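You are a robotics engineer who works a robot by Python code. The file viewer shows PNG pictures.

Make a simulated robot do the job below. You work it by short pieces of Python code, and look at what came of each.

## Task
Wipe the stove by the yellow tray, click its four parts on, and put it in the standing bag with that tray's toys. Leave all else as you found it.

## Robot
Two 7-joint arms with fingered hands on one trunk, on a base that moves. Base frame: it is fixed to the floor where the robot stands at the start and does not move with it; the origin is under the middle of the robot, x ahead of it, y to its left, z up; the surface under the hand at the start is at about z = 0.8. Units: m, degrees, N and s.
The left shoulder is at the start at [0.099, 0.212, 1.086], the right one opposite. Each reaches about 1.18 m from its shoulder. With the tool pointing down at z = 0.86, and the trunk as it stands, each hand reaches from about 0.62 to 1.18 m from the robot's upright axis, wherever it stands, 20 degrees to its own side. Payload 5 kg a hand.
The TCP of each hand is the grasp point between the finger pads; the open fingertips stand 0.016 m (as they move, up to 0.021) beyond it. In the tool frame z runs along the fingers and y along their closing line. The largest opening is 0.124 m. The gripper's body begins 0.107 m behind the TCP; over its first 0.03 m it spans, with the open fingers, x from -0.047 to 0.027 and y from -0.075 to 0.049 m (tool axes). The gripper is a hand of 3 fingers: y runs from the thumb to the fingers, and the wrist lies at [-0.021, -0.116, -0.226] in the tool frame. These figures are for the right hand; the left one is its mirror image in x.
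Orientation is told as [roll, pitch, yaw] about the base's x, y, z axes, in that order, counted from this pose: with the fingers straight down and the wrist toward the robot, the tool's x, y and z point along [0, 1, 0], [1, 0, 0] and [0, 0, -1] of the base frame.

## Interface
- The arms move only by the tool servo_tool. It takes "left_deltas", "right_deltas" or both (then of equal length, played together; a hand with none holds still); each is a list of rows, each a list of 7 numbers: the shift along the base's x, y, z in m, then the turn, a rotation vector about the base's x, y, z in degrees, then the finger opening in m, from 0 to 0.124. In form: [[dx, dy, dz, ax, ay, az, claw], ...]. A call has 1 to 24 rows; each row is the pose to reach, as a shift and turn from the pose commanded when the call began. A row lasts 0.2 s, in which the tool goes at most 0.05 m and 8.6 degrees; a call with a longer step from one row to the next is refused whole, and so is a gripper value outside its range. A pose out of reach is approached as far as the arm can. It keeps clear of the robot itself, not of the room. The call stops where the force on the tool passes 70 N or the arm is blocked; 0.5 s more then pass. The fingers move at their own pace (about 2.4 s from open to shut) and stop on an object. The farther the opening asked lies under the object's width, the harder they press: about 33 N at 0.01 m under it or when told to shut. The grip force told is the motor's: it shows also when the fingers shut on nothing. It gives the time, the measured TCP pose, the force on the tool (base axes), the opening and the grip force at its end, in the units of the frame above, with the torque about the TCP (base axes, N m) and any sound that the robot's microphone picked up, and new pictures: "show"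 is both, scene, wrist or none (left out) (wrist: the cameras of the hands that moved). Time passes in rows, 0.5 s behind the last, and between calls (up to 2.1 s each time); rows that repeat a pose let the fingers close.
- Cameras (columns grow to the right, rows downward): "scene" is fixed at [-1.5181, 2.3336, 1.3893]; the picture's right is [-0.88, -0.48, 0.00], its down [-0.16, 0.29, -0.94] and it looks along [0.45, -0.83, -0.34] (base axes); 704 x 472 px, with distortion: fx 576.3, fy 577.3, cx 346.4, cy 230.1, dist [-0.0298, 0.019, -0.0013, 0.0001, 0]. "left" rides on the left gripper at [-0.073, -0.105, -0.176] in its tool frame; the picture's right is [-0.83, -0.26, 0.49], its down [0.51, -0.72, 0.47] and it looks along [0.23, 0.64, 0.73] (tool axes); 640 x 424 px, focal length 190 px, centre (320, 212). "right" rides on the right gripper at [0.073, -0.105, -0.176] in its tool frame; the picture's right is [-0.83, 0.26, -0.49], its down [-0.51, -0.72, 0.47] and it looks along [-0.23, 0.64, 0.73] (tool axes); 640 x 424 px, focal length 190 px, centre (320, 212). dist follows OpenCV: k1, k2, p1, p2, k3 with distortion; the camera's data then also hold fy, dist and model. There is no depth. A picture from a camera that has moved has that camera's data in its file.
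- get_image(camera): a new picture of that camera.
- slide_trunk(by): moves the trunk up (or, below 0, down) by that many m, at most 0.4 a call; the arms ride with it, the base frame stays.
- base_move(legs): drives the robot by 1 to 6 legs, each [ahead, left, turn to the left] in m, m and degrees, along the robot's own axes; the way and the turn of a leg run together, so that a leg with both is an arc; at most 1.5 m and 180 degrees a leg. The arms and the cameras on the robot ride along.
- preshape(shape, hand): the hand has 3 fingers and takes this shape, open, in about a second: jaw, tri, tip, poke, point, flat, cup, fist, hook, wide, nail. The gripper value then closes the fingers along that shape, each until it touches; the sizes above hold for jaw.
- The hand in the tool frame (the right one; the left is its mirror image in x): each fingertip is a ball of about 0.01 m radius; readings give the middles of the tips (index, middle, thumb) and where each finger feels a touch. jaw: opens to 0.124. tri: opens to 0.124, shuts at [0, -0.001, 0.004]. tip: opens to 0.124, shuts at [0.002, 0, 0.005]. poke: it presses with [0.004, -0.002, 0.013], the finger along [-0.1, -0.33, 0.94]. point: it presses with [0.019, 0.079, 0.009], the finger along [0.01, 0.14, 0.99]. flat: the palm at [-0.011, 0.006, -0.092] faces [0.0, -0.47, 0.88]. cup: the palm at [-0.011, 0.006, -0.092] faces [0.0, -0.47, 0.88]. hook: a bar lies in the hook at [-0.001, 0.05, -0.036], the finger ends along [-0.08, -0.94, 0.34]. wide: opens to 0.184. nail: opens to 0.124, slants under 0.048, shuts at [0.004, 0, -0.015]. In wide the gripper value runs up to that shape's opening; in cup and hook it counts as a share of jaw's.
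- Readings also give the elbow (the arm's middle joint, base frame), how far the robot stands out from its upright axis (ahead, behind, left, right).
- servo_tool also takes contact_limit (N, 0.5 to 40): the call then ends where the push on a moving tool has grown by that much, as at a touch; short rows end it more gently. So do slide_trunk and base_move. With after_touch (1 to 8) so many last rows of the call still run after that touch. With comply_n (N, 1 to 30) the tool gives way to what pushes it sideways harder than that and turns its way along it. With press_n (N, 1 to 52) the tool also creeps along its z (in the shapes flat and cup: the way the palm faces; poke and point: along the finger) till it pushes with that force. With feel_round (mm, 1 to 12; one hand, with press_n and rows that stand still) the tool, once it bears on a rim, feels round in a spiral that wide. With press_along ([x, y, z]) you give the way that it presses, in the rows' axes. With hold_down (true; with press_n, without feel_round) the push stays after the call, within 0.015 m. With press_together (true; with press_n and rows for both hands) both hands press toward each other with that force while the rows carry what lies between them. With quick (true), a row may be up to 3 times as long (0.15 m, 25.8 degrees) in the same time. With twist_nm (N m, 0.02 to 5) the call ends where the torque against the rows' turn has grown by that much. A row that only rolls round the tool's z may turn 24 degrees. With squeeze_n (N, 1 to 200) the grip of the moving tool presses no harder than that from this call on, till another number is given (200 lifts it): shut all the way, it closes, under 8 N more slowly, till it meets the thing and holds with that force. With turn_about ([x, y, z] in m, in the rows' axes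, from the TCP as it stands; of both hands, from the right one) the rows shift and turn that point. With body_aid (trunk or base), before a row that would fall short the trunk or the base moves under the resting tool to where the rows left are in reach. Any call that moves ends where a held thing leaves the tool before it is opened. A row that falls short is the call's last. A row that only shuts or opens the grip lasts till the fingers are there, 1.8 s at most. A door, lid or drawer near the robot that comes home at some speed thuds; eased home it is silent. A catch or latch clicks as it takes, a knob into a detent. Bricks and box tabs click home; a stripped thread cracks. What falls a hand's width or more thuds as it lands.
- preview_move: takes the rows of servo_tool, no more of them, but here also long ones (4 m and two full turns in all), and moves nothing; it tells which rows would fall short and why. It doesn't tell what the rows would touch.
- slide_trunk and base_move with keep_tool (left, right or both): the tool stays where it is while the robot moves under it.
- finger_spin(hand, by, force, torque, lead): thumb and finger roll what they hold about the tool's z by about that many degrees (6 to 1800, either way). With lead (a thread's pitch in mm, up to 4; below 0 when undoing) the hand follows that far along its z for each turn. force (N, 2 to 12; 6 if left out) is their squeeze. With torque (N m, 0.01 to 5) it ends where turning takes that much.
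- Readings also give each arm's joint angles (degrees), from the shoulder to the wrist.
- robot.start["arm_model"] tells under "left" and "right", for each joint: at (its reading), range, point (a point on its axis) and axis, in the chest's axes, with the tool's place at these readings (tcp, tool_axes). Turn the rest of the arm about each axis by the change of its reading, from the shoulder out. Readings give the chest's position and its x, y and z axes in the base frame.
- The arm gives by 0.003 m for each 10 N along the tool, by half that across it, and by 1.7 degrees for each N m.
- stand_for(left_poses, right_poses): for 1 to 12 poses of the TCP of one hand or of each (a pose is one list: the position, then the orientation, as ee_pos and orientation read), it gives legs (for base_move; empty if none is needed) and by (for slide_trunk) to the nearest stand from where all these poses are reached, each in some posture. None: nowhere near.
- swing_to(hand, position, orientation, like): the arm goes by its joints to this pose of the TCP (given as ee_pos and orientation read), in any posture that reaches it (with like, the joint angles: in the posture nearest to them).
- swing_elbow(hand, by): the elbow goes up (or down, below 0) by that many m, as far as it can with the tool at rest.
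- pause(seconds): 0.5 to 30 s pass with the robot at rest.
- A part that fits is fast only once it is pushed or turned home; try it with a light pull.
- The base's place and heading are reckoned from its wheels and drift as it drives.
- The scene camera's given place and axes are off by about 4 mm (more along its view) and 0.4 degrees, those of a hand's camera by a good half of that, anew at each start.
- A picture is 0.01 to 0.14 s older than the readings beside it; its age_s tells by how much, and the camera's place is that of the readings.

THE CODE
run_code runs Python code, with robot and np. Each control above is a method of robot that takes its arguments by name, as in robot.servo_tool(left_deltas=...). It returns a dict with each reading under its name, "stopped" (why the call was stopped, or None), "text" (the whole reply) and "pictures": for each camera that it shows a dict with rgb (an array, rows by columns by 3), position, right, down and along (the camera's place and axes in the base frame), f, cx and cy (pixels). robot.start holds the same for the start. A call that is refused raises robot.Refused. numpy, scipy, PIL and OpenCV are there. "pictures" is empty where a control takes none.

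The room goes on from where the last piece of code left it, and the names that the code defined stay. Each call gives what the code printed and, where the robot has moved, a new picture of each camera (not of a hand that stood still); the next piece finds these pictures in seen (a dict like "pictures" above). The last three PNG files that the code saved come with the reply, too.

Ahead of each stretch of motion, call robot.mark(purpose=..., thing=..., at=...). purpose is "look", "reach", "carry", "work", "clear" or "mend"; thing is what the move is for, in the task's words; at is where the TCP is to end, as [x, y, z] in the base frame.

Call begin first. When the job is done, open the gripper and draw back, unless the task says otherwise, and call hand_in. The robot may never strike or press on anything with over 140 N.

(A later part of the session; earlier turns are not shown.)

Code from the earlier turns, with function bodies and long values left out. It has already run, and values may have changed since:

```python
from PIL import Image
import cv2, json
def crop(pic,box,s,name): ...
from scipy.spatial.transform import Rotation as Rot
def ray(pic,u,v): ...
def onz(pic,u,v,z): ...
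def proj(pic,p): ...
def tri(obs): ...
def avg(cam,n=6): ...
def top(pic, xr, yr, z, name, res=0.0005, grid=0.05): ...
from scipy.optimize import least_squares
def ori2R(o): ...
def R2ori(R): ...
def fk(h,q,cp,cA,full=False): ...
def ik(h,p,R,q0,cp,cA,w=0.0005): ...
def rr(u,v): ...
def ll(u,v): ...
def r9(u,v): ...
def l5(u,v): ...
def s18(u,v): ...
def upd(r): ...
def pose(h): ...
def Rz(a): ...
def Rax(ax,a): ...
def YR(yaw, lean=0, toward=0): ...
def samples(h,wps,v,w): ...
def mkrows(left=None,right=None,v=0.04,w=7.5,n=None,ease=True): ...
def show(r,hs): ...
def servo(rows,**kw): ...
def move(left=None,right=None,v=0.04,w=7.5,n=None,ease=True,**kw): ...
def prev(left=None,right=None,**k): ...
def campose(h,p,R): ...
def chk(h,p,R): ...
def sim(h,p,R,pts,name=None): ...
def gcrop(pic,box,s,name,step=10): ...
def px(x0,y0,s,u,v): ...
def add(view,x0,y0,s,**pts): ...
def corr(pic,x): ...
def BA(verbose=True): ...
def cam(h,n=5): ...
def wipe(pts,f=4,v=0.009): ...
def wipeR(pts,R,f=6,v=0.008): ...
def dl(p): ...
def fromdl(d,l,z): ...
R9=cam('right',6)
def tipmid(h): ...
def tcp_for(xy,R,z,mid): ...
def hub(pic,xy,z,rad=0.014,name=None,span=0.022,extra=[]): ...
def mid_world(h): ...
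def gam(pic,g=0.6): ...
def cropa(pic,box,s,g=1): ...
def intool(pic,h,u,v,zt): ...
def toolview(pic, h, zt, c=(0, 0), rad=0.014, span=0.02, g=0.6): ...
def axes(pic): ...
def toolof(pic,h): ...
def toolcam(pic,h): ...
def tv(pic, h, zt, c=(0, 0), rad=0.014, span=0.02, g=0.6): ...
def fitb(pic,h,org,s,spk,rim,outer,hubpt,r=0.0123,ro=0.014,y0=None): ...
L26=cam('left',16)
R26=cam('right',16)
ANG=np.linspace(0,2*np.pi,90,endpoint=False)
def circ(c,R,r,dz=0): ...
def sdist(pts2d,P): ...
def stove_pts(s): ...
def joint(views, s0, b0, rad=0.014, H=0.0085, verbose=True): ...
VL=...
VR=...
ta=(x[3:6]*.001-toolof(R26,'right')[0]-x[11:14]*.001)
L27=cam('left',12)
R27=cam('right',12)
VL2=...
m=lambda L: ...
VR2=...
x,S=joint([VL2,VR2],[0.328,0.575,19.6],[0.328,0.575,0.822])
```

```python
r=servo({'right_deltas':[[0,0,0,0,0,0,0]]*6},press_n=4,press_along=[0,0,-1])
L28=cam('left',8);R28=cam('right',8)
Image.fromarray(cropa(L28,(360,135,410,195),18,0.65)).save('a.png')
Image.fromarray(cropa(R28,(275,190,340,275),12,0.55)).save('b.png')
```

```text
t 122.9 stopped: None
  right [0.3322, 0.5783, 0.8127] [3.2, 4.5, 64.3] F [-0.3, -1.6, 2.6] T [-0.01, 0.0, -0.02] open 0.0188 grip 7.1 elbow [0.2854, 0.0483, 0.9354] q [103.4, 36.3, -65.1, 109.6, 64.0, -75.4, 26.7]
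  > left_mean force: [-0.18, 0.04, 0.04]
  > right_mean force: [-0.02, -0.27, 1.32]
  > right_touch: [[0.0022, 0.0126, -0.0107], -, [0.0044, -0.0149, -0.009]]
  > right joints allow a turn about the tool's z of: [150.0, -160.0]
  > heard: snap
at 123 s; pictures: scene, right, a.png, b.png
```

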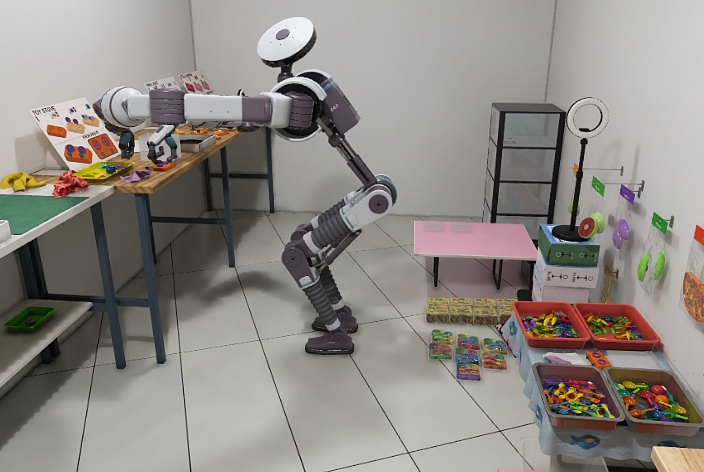

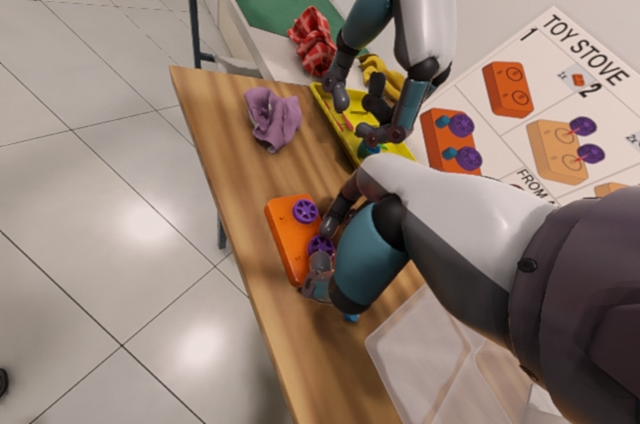

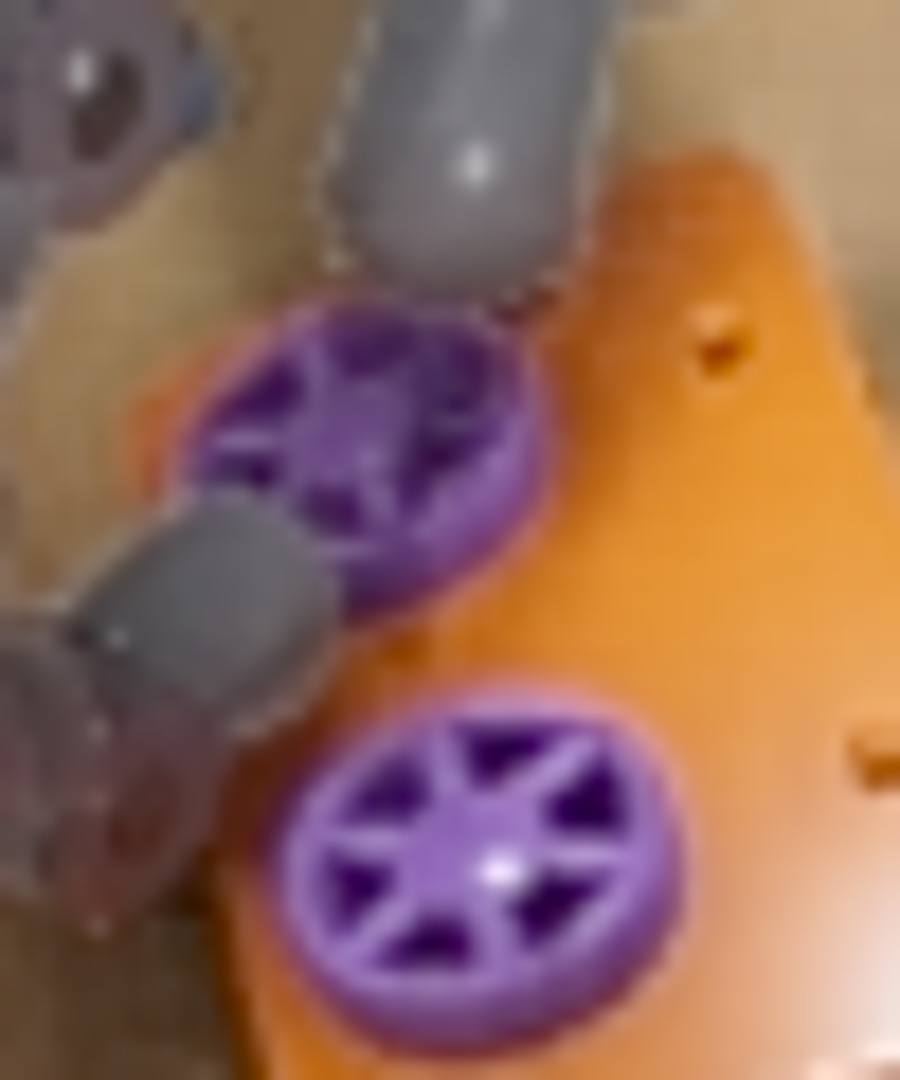

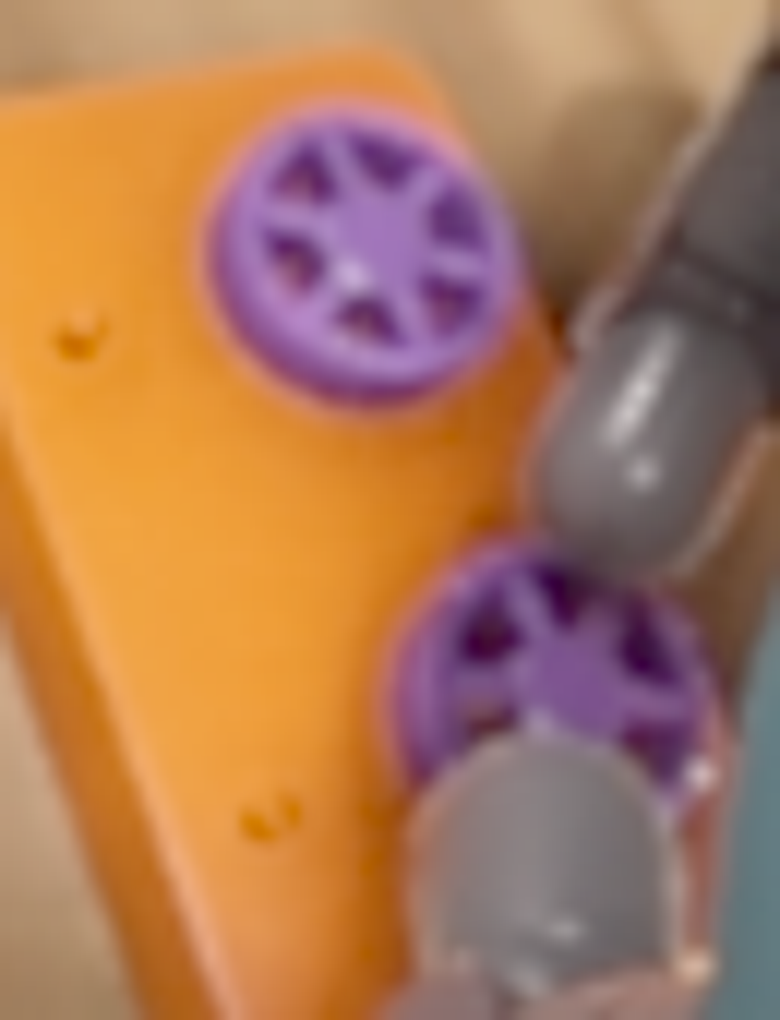

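```python
r=servo({'right_deltas':[[0,0,0,0,0,0,0]]*4},press_n=10,press_along=[0,0,-1],squeeze_n=10)
L29=cam('left',6)
robot.mark(purpose='work',thing='light pull on the second burner',at=[0.332,0.578,0.817])
r=servo({'right_deltas':[[0,0,z,0,0,0,0] for z in (0.003,0.006,0.0085)]})
L30=cam('left',6)
Image.fromarray(np.hstack([cropa(p,(360,135,430,215),10,0.7) for p in(L29,L30)])).save('a.png')
```

```text
t 123.9 stopped: None
  right [0.3322, 0.5785, 0.8122] [3.1, 4.3, 64.3] F [0.5, -1.0, 9.7] T [-0.01, 0.02, 0.03] open 0.0195 grip 9.5 elbow [0.2854, 0.0483, 0.9354] q [103.3, 36.3, -65.1, 109.6, 63.9, -75.2, 26.7]
  > left_mean force: [0.09, 0.01, 0.21]
  > right_mean force: [0.01, -0.32, 7.53]
  > right_touch: [[0.0025, 0.0114, -0.0081], -, [0.0043, -0.0151, -0.0085]]
  > right joints allow a turn about the tool's z of: [150.0, -160.0]
t 125.0 stopped: None
  right [0.3317, 0.5768, 0.8152] [3.1, 4.7, 64.1] F [-0.1, -0.1, -0.3] T [-0.02, 0.02, 0.01] open 0.0178 grip 4.2 elbow [0.2832, 0.0472, 0.934] q [103.5, 36.3, -64.9, 109.7, 64.1, -75.6, 26.7]
  > right_touch: [[0.0038, 0.0114, -0.0101], -, [0.005, -0.0161, -0.0069]]
  > right joints allow a turn about the tool's z of: [150.0, -160.0]
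at 125 s; pictures: scene, a.png
```

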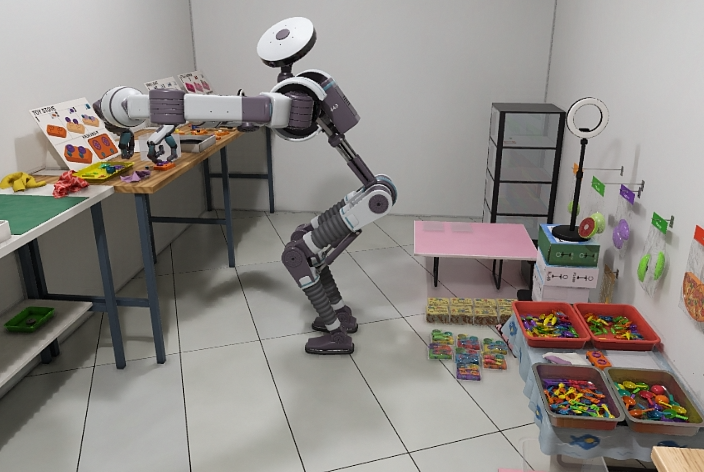

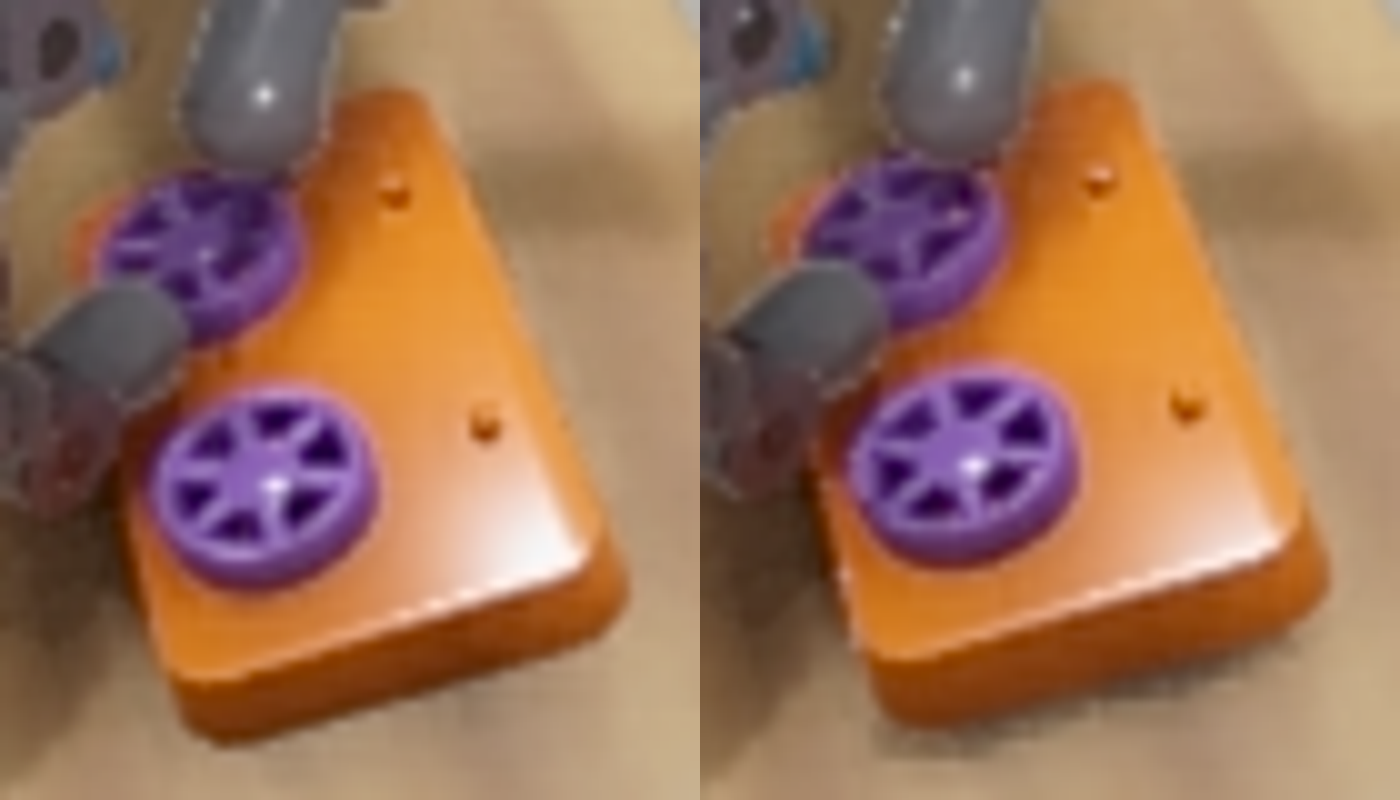

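```python
for z in(0.91,0.915): print('rim NL',dl(onz(R9,345/4-.5,120+765/4-.5,z)),'FL',dl(onz(R9,835/4-.5,120+272/4-.5,z)),'FR',dl(onz(R9,1125/4-.5,120+405/4-.5,z)))
robot.mark(purpose='clear',thing='stove',at=[0.332,0.577,0.835])
r=servo({'right_deltas':[[0,0,-0.0028,0,0,0,0.0],[0,0,-0.0028,0,0,0,0.036],[0,0,-0.0028,0,0,0,0.036]]})
print(r['right_fingertips'])
KB=np.array([0.3619,0.5081]);RKB=YR(47.6,15,137.6)
def tcp3(P,R,mid): return np.array(P)-R@np.array(mid)
pK=tcp3([KB[0],KB[1],0.838],RKB,[0.0035,-0.001,-0.0155])
pr,Rr=pose('right')
robot.mark(purpose='reach',thing='knob',at=pK.tolist())
kw=dict(right=[(pr+[0,0,0.02],Rr,0.036),([0.342,0.55,0.842],YR(54,13,140),0.03),(pK+[-0.003,0.004,0.006],RKB,0.025),(pK,RKB,0.024)],v=0.018,w=5)
t=robot.preview_move(**mkrows(**kw))['text'];print(t)
if t.startswith('every'):
    r=move(**kw);print(r['right_fingertips'])
    R31=cam('right',8);L31=cam('left',8)
    Image.fromarray(hub(R31,KB,0.809,0.0058,span=0.02)).save('a.png')
    gcrop(gam(L31,0.8),(290,60,440,220),6,'b.png')
```

```text
rim NL [0.53198184 0.30144745 0.91      ] FL [0.68367616 0.30052317 0.91      ] FR [0.68443207 0.19832455 0.91      ]
rim NL [0.53219018 0.29897815 0.915     ] FL [0.68051355 0.29807441 0.915     ] FR [0.68125265 0.19814686 0.915     ]
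t 126.6 stopped: None
  right [0.3328, 0.5767, 0.8134] [3.1, 4.7, 64.1] F [-0.2, -0.5, -0.4] T [0.0, 0.02, -0.02] open 0.0367 grip 0.1 elbow [0.2823, 0.0491, 0.9319] q [103.3, 36.3, -64.9, 109.7, 64.0, -75.5, 26.7]
  > left_mean force: [0.17, -0.22, -0.47]
  > right_mean force: [0.14, 0.22, 0.07]
  > right joints allow a turn about the tool's z of: [150.0, -160.0]
[[0.0045, 0.0279, -0.0156], [-0.0129, -0.0034, -0.0584], [0.0035, -0.0287, -0.0169]]
every row is in reach
right fingertips at the last pose, as now bent (base frame): [[0.38, 0.53, 0.837], [0.363, 0.503, 0.883], [0.342, 0.488, 0.84]]
t 129.0 stopped: None
  right [0.367, 0.5072, 0.8245] [-15.2, 0.3, 47.5] F [0.5, -0.1, 0.0] T [0.01, 0.02, 0.02] open 0.025 grip 0.0 elbow [0.2835, 0.0146, 0.9534] q [105.9, 40.8, -69.9, 119.6, 42.9, -87.4, 41.5]
  > right joints allow a turn about the tool's z of: [110.0, -220.0]
[[0.0052, 0.0224, -0.0147], [-0.0133, -0.0046, -0.0579], [0.0028, -0.0238, -0.0168]]
at 129 s; pictures: scene, right, a.png, b.png
```

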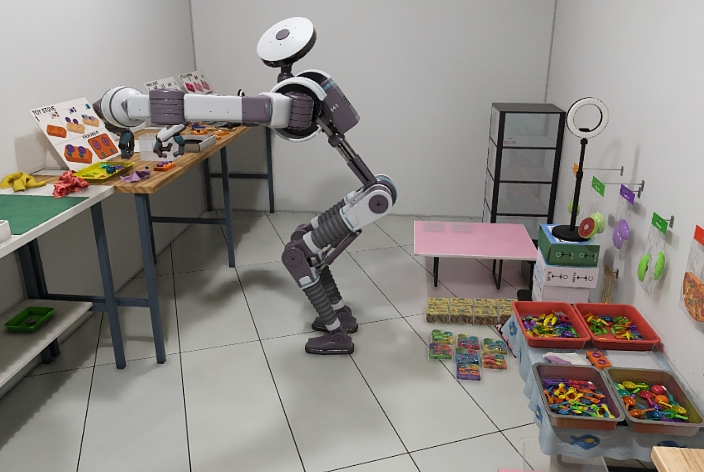

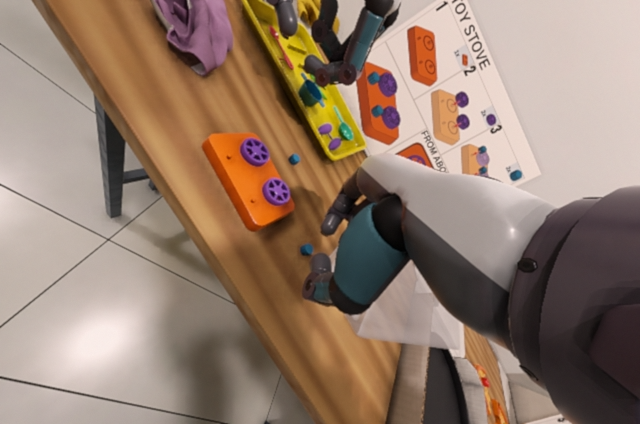

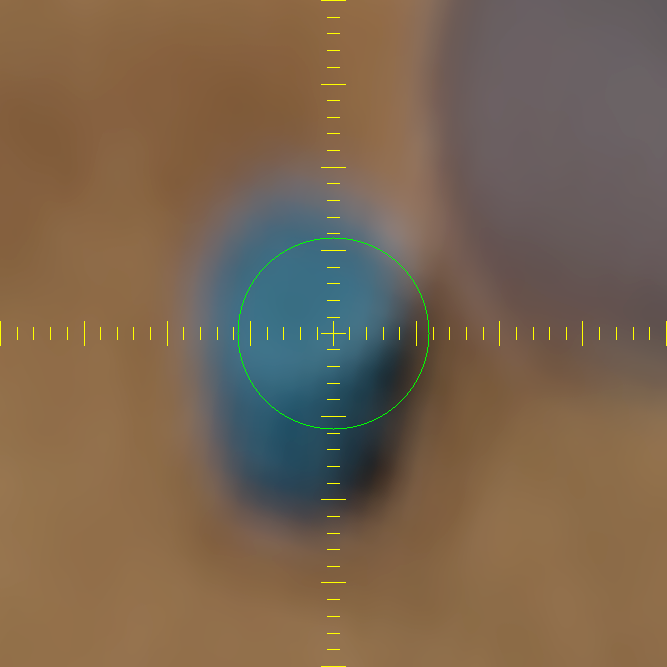

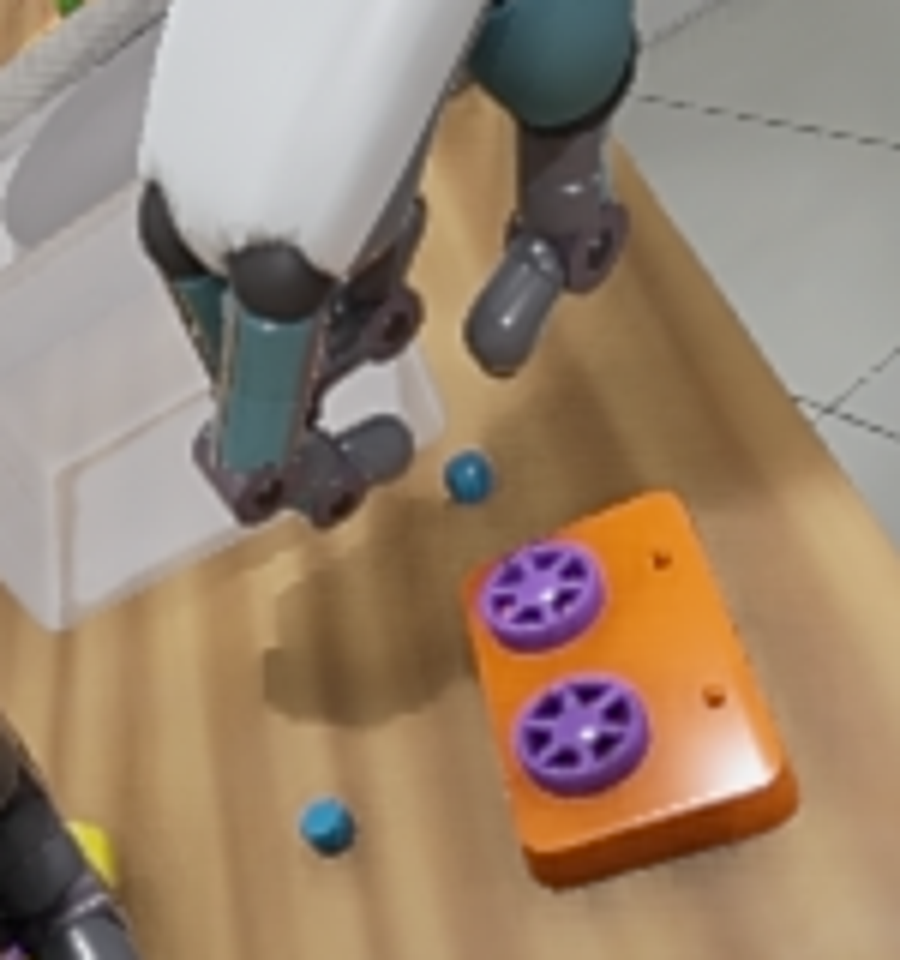

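```python
p,R=toolof(R31,'right');g=p+R@[0.0037,-0.0012,-0.010];print(p,g)
d=np.array([0.3640-g[0],0.5101-g[1],0.8100-g[2]]);print(d)
r=servo({'right_deltas':[[d[0]*min(1,2*s),d[1]*min(1,2*s),d[2]*s,0,0,0,0.024] for s in (0.35,0.7,0.92,1)]})
R32=cam('right',6)
r=servo({'right_deltas':[[0,0,0,0,0,0,0.024]]*5},press_n=3,press_along=[0,0,-1])
R33=cam('right',6);L33=cam('left',6)
Image.fromarray(np.hstack([cropa(p,(290,210,350,290),10,0.6) for p in(R32,R33)])).save('a.png')
gcrop(gam(L33,0.8),(320,90,420,190),8,'b.png')
```

```text
[0.36760451 0.50538197 0.82312199] [0.36222472 0.50873902 0.83177751]
[ 0.00177528  0.00136098 -0.02177751]
t 130.3 stopped: None
  right [0.37, 0.5064, 0.802] [-15.2, 0.3, 47.5] F [0.2, -0.3, -0.5] T [-0.01, -0.01, 0.02] open 0.025 grip 0.1 elbow [0.278, 0.0145, 0.9479] q [104.5, 41.0, -71.3, 119.0, 40.9, -85.6, 41.9]
  > right joints allow a turn about the tool's z of: [110.0, -220.0]
t 131.6 stopped: None
  right [0.3694, 0.5064, 0.798] [-15.2, 0.2, 47.5] F [-0.1, 0.0, 3.7] T [0.02, -0.01, 0.04] open 0.0249 grip 0.0 elbow [0.277, 0.0132, 0.9456] q [104.1, 41.0, -71.4, 118.9, 40.5, -85.3, 42.0]
  > left_mean force: [-0.29, -0.12, -0.27]
  > right_mean force: [0.1, 0.17, 1.32]
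  > right_touch: [[0.0094, 0.0159, -0.0052], -, -]
  > right joints allow a turn about the tool's z of: [110.0, -220.0]
at 132 s; pictures: scene, right, a.png, b.png
```

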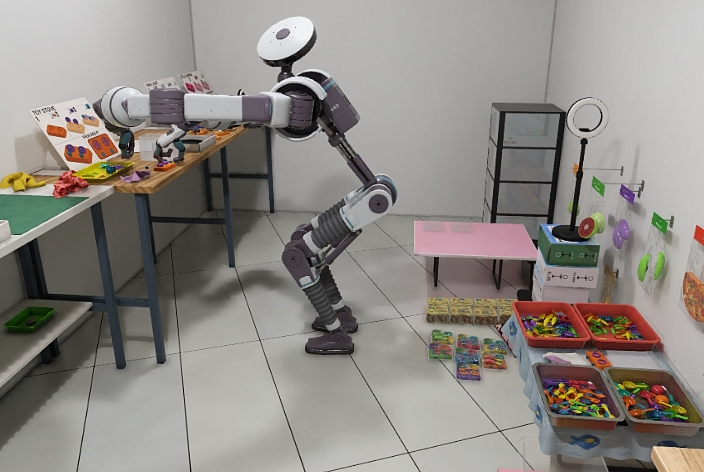

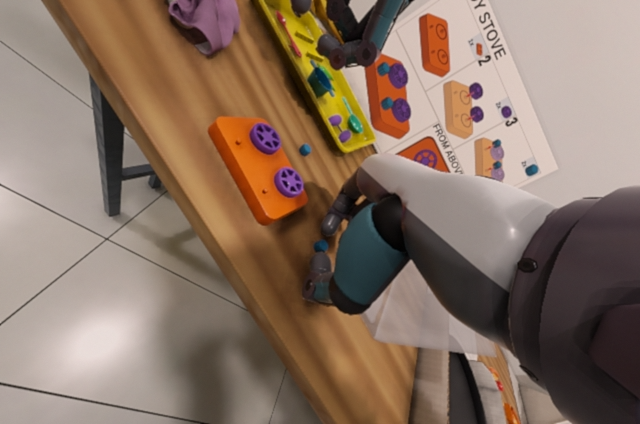

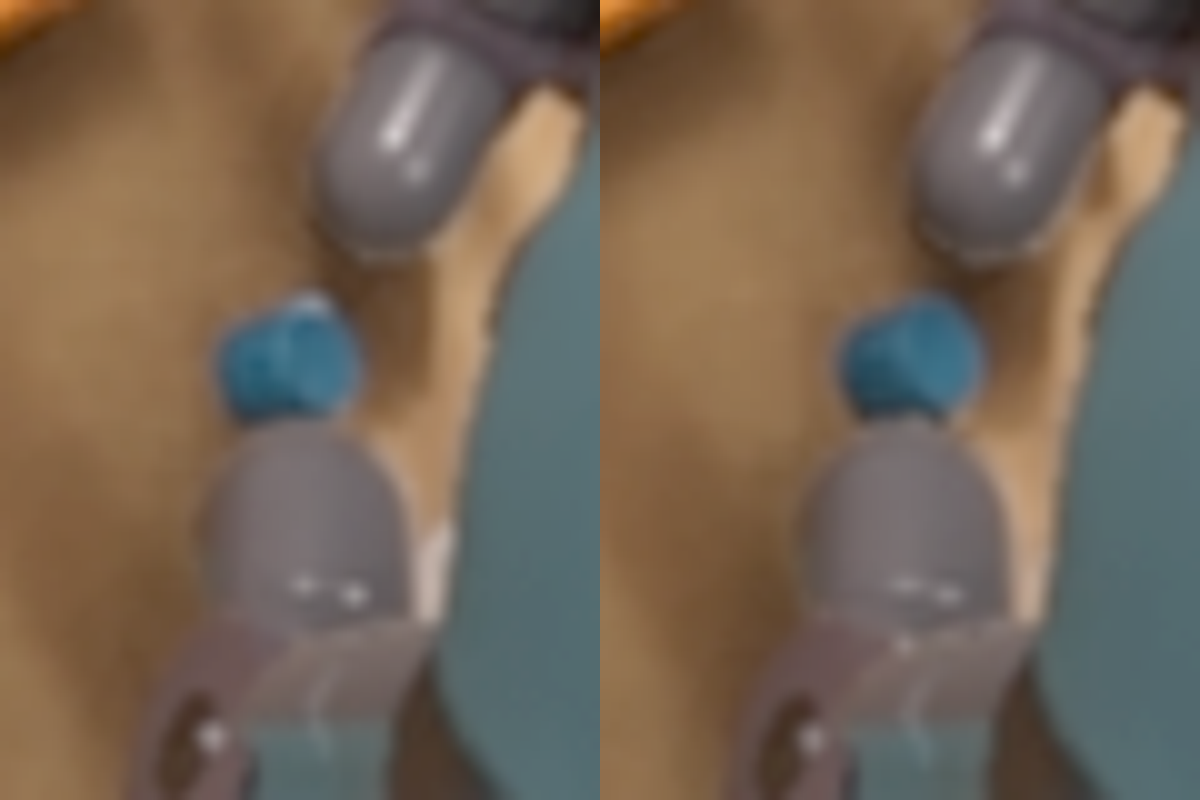

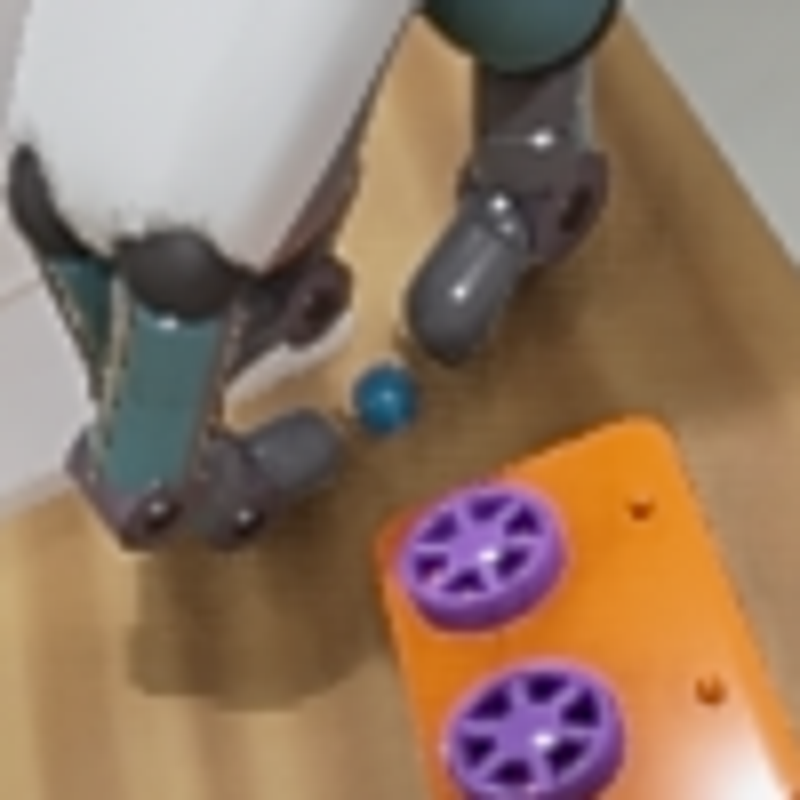

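```python
p,R=toolof(R33,'right');kt=onz(R33,*px(290,210,10,330,355),0.809);print('knob top in tool',R.T@(kt-p))
a=-2.3*R[:,0]
r=servo({'right_deltas':[[0,0,0,*a,0.024]]*3+[[0,0,0,*a,0.0]]*5},press_n=3,press_along=[0,0,-1],squeeze_n=6)
print(r['right_fingertips'])
R34=cam('right',6);L34=cam('left',6)
Image.fromarray(np.hstack([cropa(p,(290,210,350,290),10,0.6) for p in(R33,R34)])).save('a.png')
gcrop(gam(L34,0.8),(340,115,400,165),14,'b.png')
```

```text
knob top in tool [ 0.00389966 -0.00119598 -0.01225886]
t 134.3 stopped: None
  right [0.3687, 0.5068, 0.7968] [-15.2, -1.9, 48.1] F [0.5, 0.0, 3.3] T [0.05, 0.04, -0.01] open 0.0081 grip 5.3 elbow [0.2777, 0.004, 0.9423] q [103.3, 41.8, -71.3, 120.1, 38.6, -83.6, 42.2]
  > left_mean force: [0.0, 0.08, -0.03]
  > right_mean force: [0.52, 0.33, 2.77]
  > right_touch: [[0.0069, 0.0053, -0.0101], -, [0.0025, -0.0078, -0.0137]]
  > right joints allow a turn about the tool's z of: [110.0, -220.0]
[[0.0053, 0.0117, -0.0145], [-0.0133, -0.0045, -0.0667], [0.0034, -0.0174, -0.0165]]
at 134 s; pictures: scene, right, a.png, b.png
```

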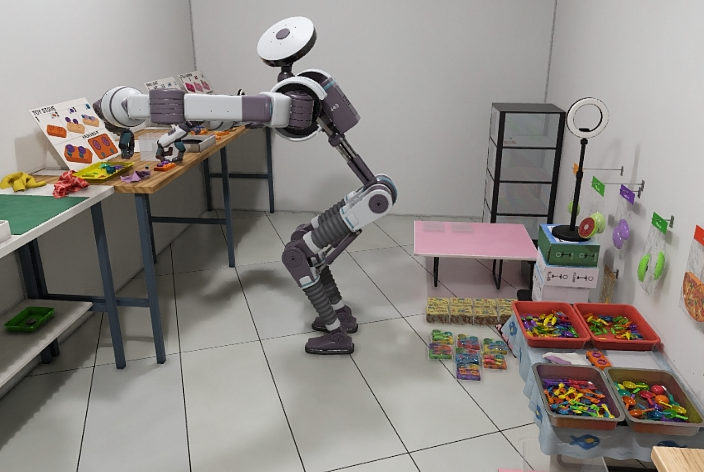

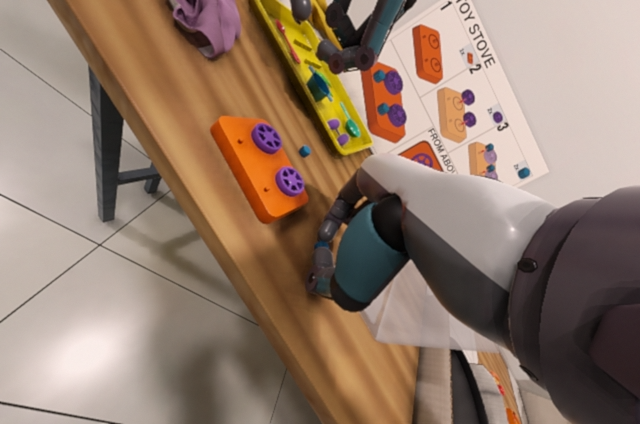

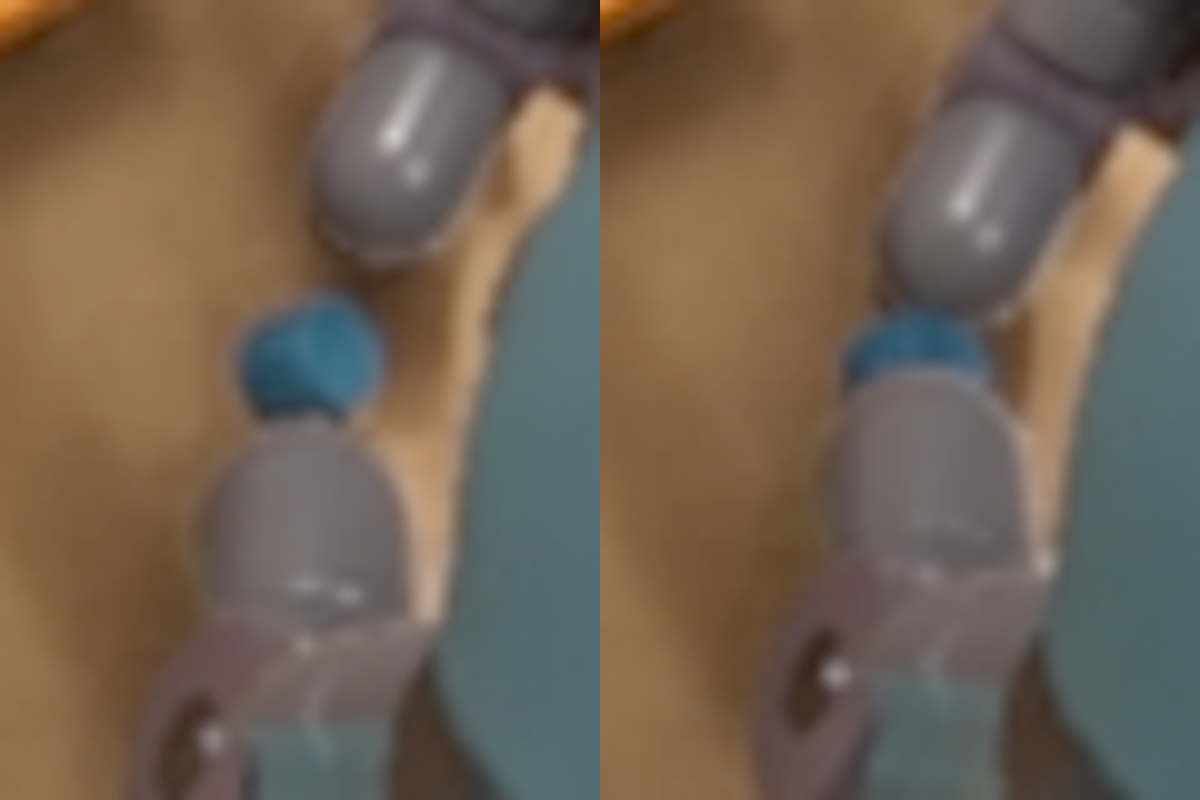

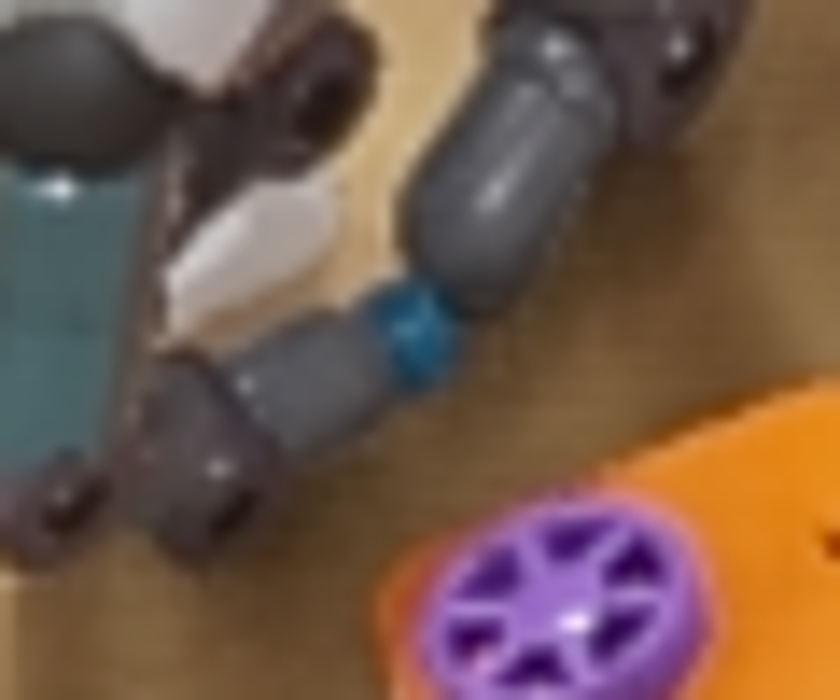

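```python
robot.mark(purpose='carry',thing='knob',at=[0.368,0.508,0.826])
r=servo({'right_deltas':[[0,0,z,0,0,0,0.0] for z in (0.005,0.013,0.021,0.029)]})
print(r['right_fingertips'])
R35=cam('right',10);L35=cam('left',10)
Image.fromarray(np.hstack([cropa(p,(305,228,340,263),20,0.6) for p in(R34,R35)])).save('a.png')
Image.fromarray(np.hstack([cropa(p,(345,110,385,155),18,0.6) for p in(L34,L35)])).save('b.png')
```

```text
t 135.6 stopped: None
  right [0.3697, 0.506, 0.8251] [-15.3, -2.0, 48.3] F [0.9, 0.3, -0.2] T [-0.02, -0.01, -0.04] open 0.0066 grip 2.7 elbow [0.2829, 0.0073, 0.9533] q [105.0, 41.7, -69.6, 120.5, 41.1, -85.6, 41.4]
  > right_touch: [[0.0043, 0.0047, -0.0129], -, [0.0015, -0.0081, -0.0134]]
  > right joints allow a turn about the tool's z of: [110.0, -220.0]
[[0.0056, 0.0123, -0.0141], [-0.0133, -0.0045, -0.0667], [0.003, -0.0157, -0.0162]]
at 136 s; pictures: scene, right, a.png, b.png
```

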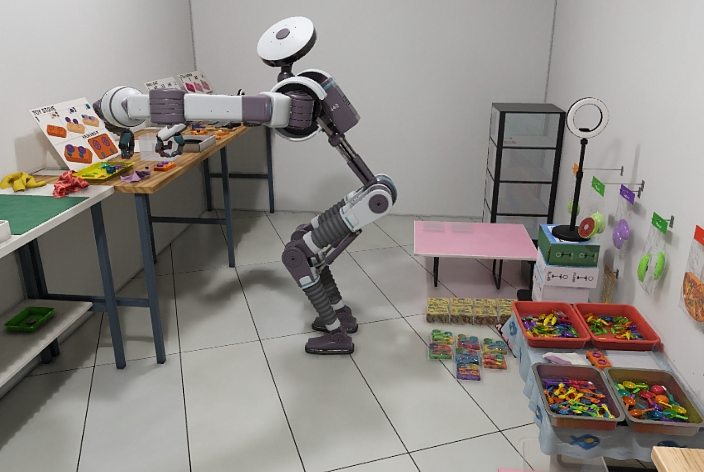

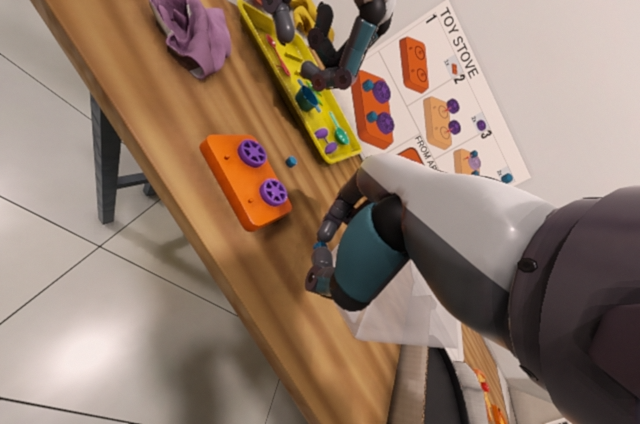

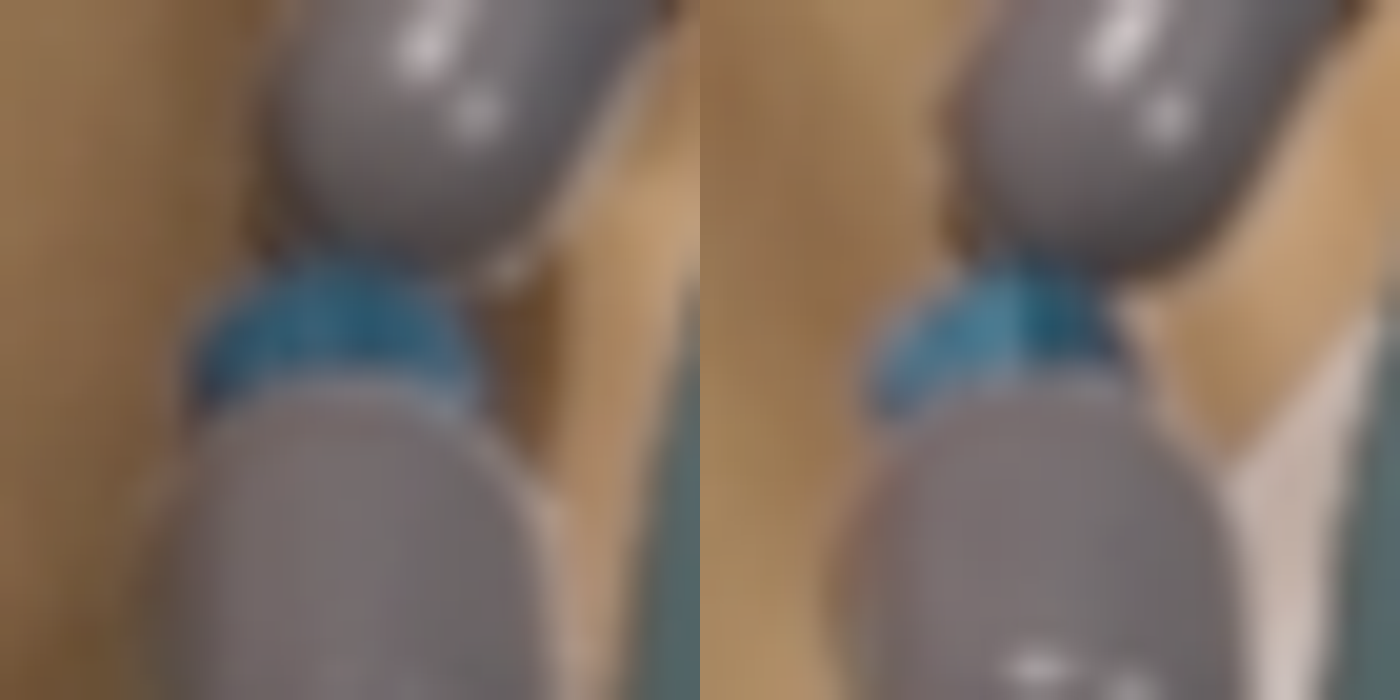

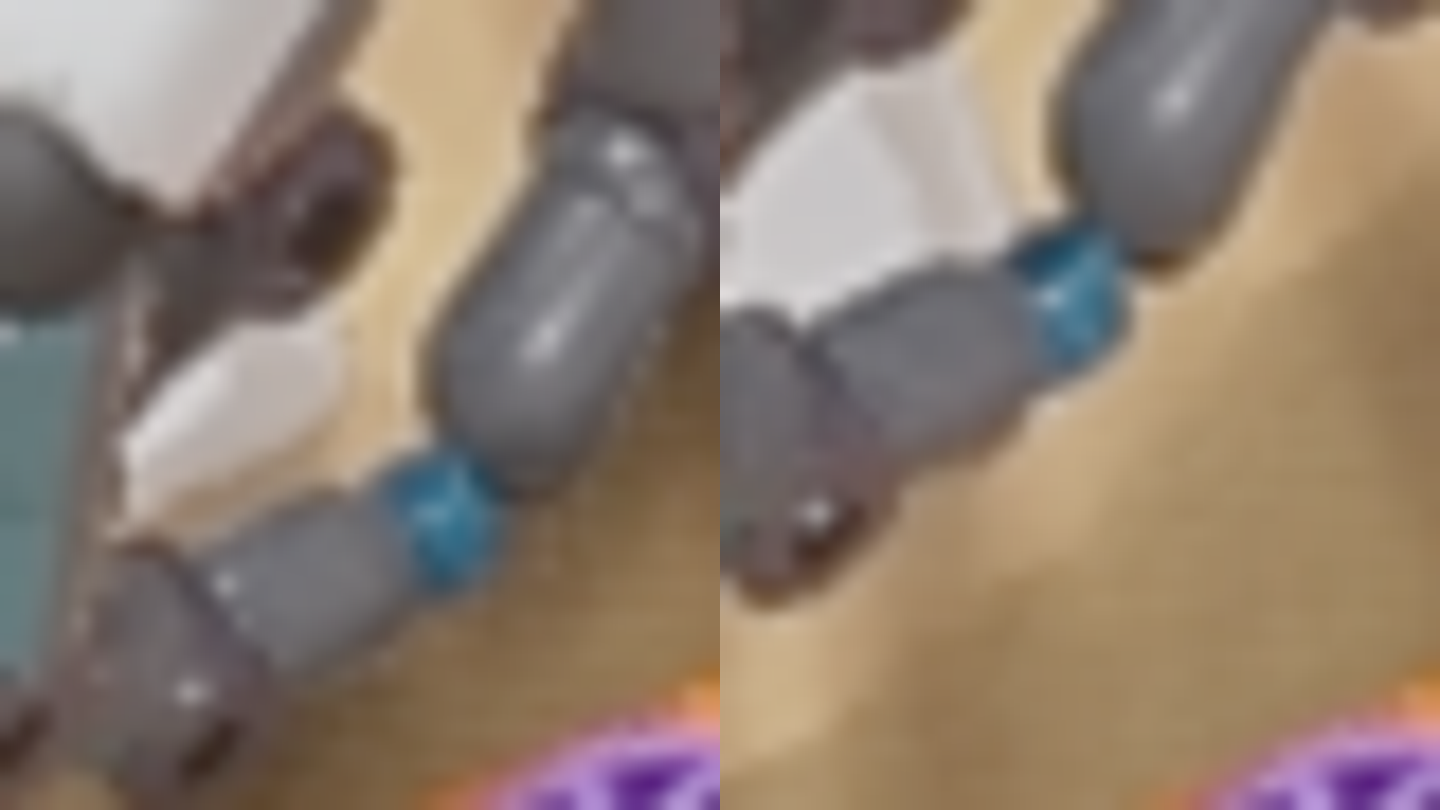

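```python
a=top(R35,(0.27,0.36),(0.53,0.66),0.815,None,res=0.00017,grid=0.01);b=top(L35,(0.27,0.36),(0.53,0.66),0.815,None,res=0.00017,grid=0.01)
Image.fromarray(np.hstack([a,b])).save('a.png')
```

```text
at 136 s; pictures: a.png
```

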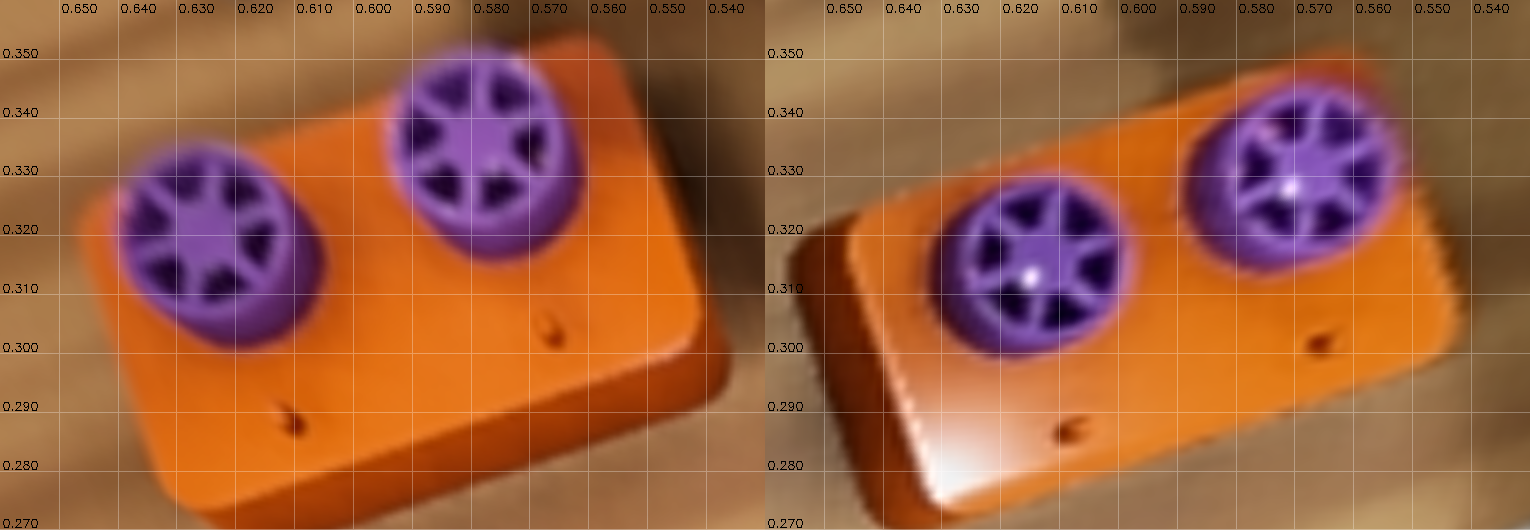

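```python
def tp(pic,col,row,x1=0.36,y1=0.66,res=0.00017,z=0.815): return proj(pic,[x1-row*res,y1-col*res,z])
def loc(uv,org,s): return tuple((np.array(uv)+.5-org)*s)
oL=np.array([345,110]);oR=np.array([305,228])
VLk=(L35,oL,18,dict(hubL=loc(tp(L35,282,255),oL,18),hubR=loc(tp(L35,545,168),oL,18),kL=loc(tp(L35,304,433),oL,18),kR=loc(tp(L35,556,344),oL,18),
   sil=[(295,255),(330,230),(380,220),(405,270),(408,320),(380,360),(340,378)],rim=[(322,280),(360,265),(388,240)]))
VRk=(R35,oR,20,dict(hubL=loc(tp(R35,200,228),oR,20),hubR=loc(tp(R35,477,133),oR,20),kL=loc(tp(R35,291,421),oR,20),kR=loc(tp(R35,553,334),oR,20),
   sil=[(162,385),(185,330),(240,290),(310,255),(370,270),(420,325),(440,370),(185,425)],rim=[(345,295),(343,350)]))
x,S=joint([VLk,VRk],[0.329,0.575,19.6],[0.364,0.51,0.829],rad=0.0058,H=0.009)
p,R=toolof(R35,'right');p=p+x[11:14]*.001;ax=Rot.from_rotvec(np.radians([x[6],x[7],0])).apply([0,0,1])
print('bottom in tool',R.T@(x[3:6]*.001-p),'axis in tool',R.T@ax,'vertical in tool',R.T@[0,0,1])
```

```text
stove [327.9 573.9  18.7] part bottom centre [359.4 507.9 828.2] tilt [6.7 3.3] +- [2.8 4.1] cam offs [-0.3 -0.8  0.6  0.3  0.8 -3.3] rms 0.33
  to ringR [-31.6  66.  -13.2]
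  to ringL [-46.2 109.3 -13.2]
  to kR [-58.3  57.  -13.2]
  to kL [-72.9 100.3 -13.2]
bottom in tool [ 0.00794967 -0.00460969 -0.00819262] axis in tool [-0.38270534 -0.01554257 -0.92373971] vertical in tool [-0.26768081  0.03342562 -0.96292768]
at 136 s; pictures: none, as the robot has not moved
```

```python
a=top(R34,(0.27,0.36),(0.53,0.66),0.815,None,res=0.00017,grid=0);b=top(L34,(0.27,0.36),(0.53,0.66),0.815,None,res=0.00017,grid=0)
Image.fromarray(np.hstack([a,b])).save('a.png')
def overlay(pic,box,s,curves,g=0.6):
    im=cropa(pic,box,s,g).copy()
    for c,col in curves:
        uv=(proj(pic,c)+.5-box[:2])*s;cv2.polylines(im,[np.round(uv).astype(np.int32)],True,col,1)
    return im
def off(pic,o): c=dict(pic);c['position']=pic['position']+np.array(o)*.001;return c
def cyl(b,tilt,r=0.0058,H=0.009):
    Rb=Rot.from_rotvec(np.radians([tilt[0],tilt[1],0])).as_matrix();return [(circ(b,Rb,r,0),(255,255,0)),(circ(b,Rb,r,H),(0,255,0))]
cv_=cyl(x[3:6]*.001,x[6:8])
Image.fromarray(np.hstack([overlay(off(L35,x[8:11]),(350,112,380,142),22,cv_),overlay(off(R35,x[11:14]),(305,232,335,262),22,cv_)])).save('b.png')
xk=x.copy()
```

```text
at 136 s; pictures: a.png, b.png
```

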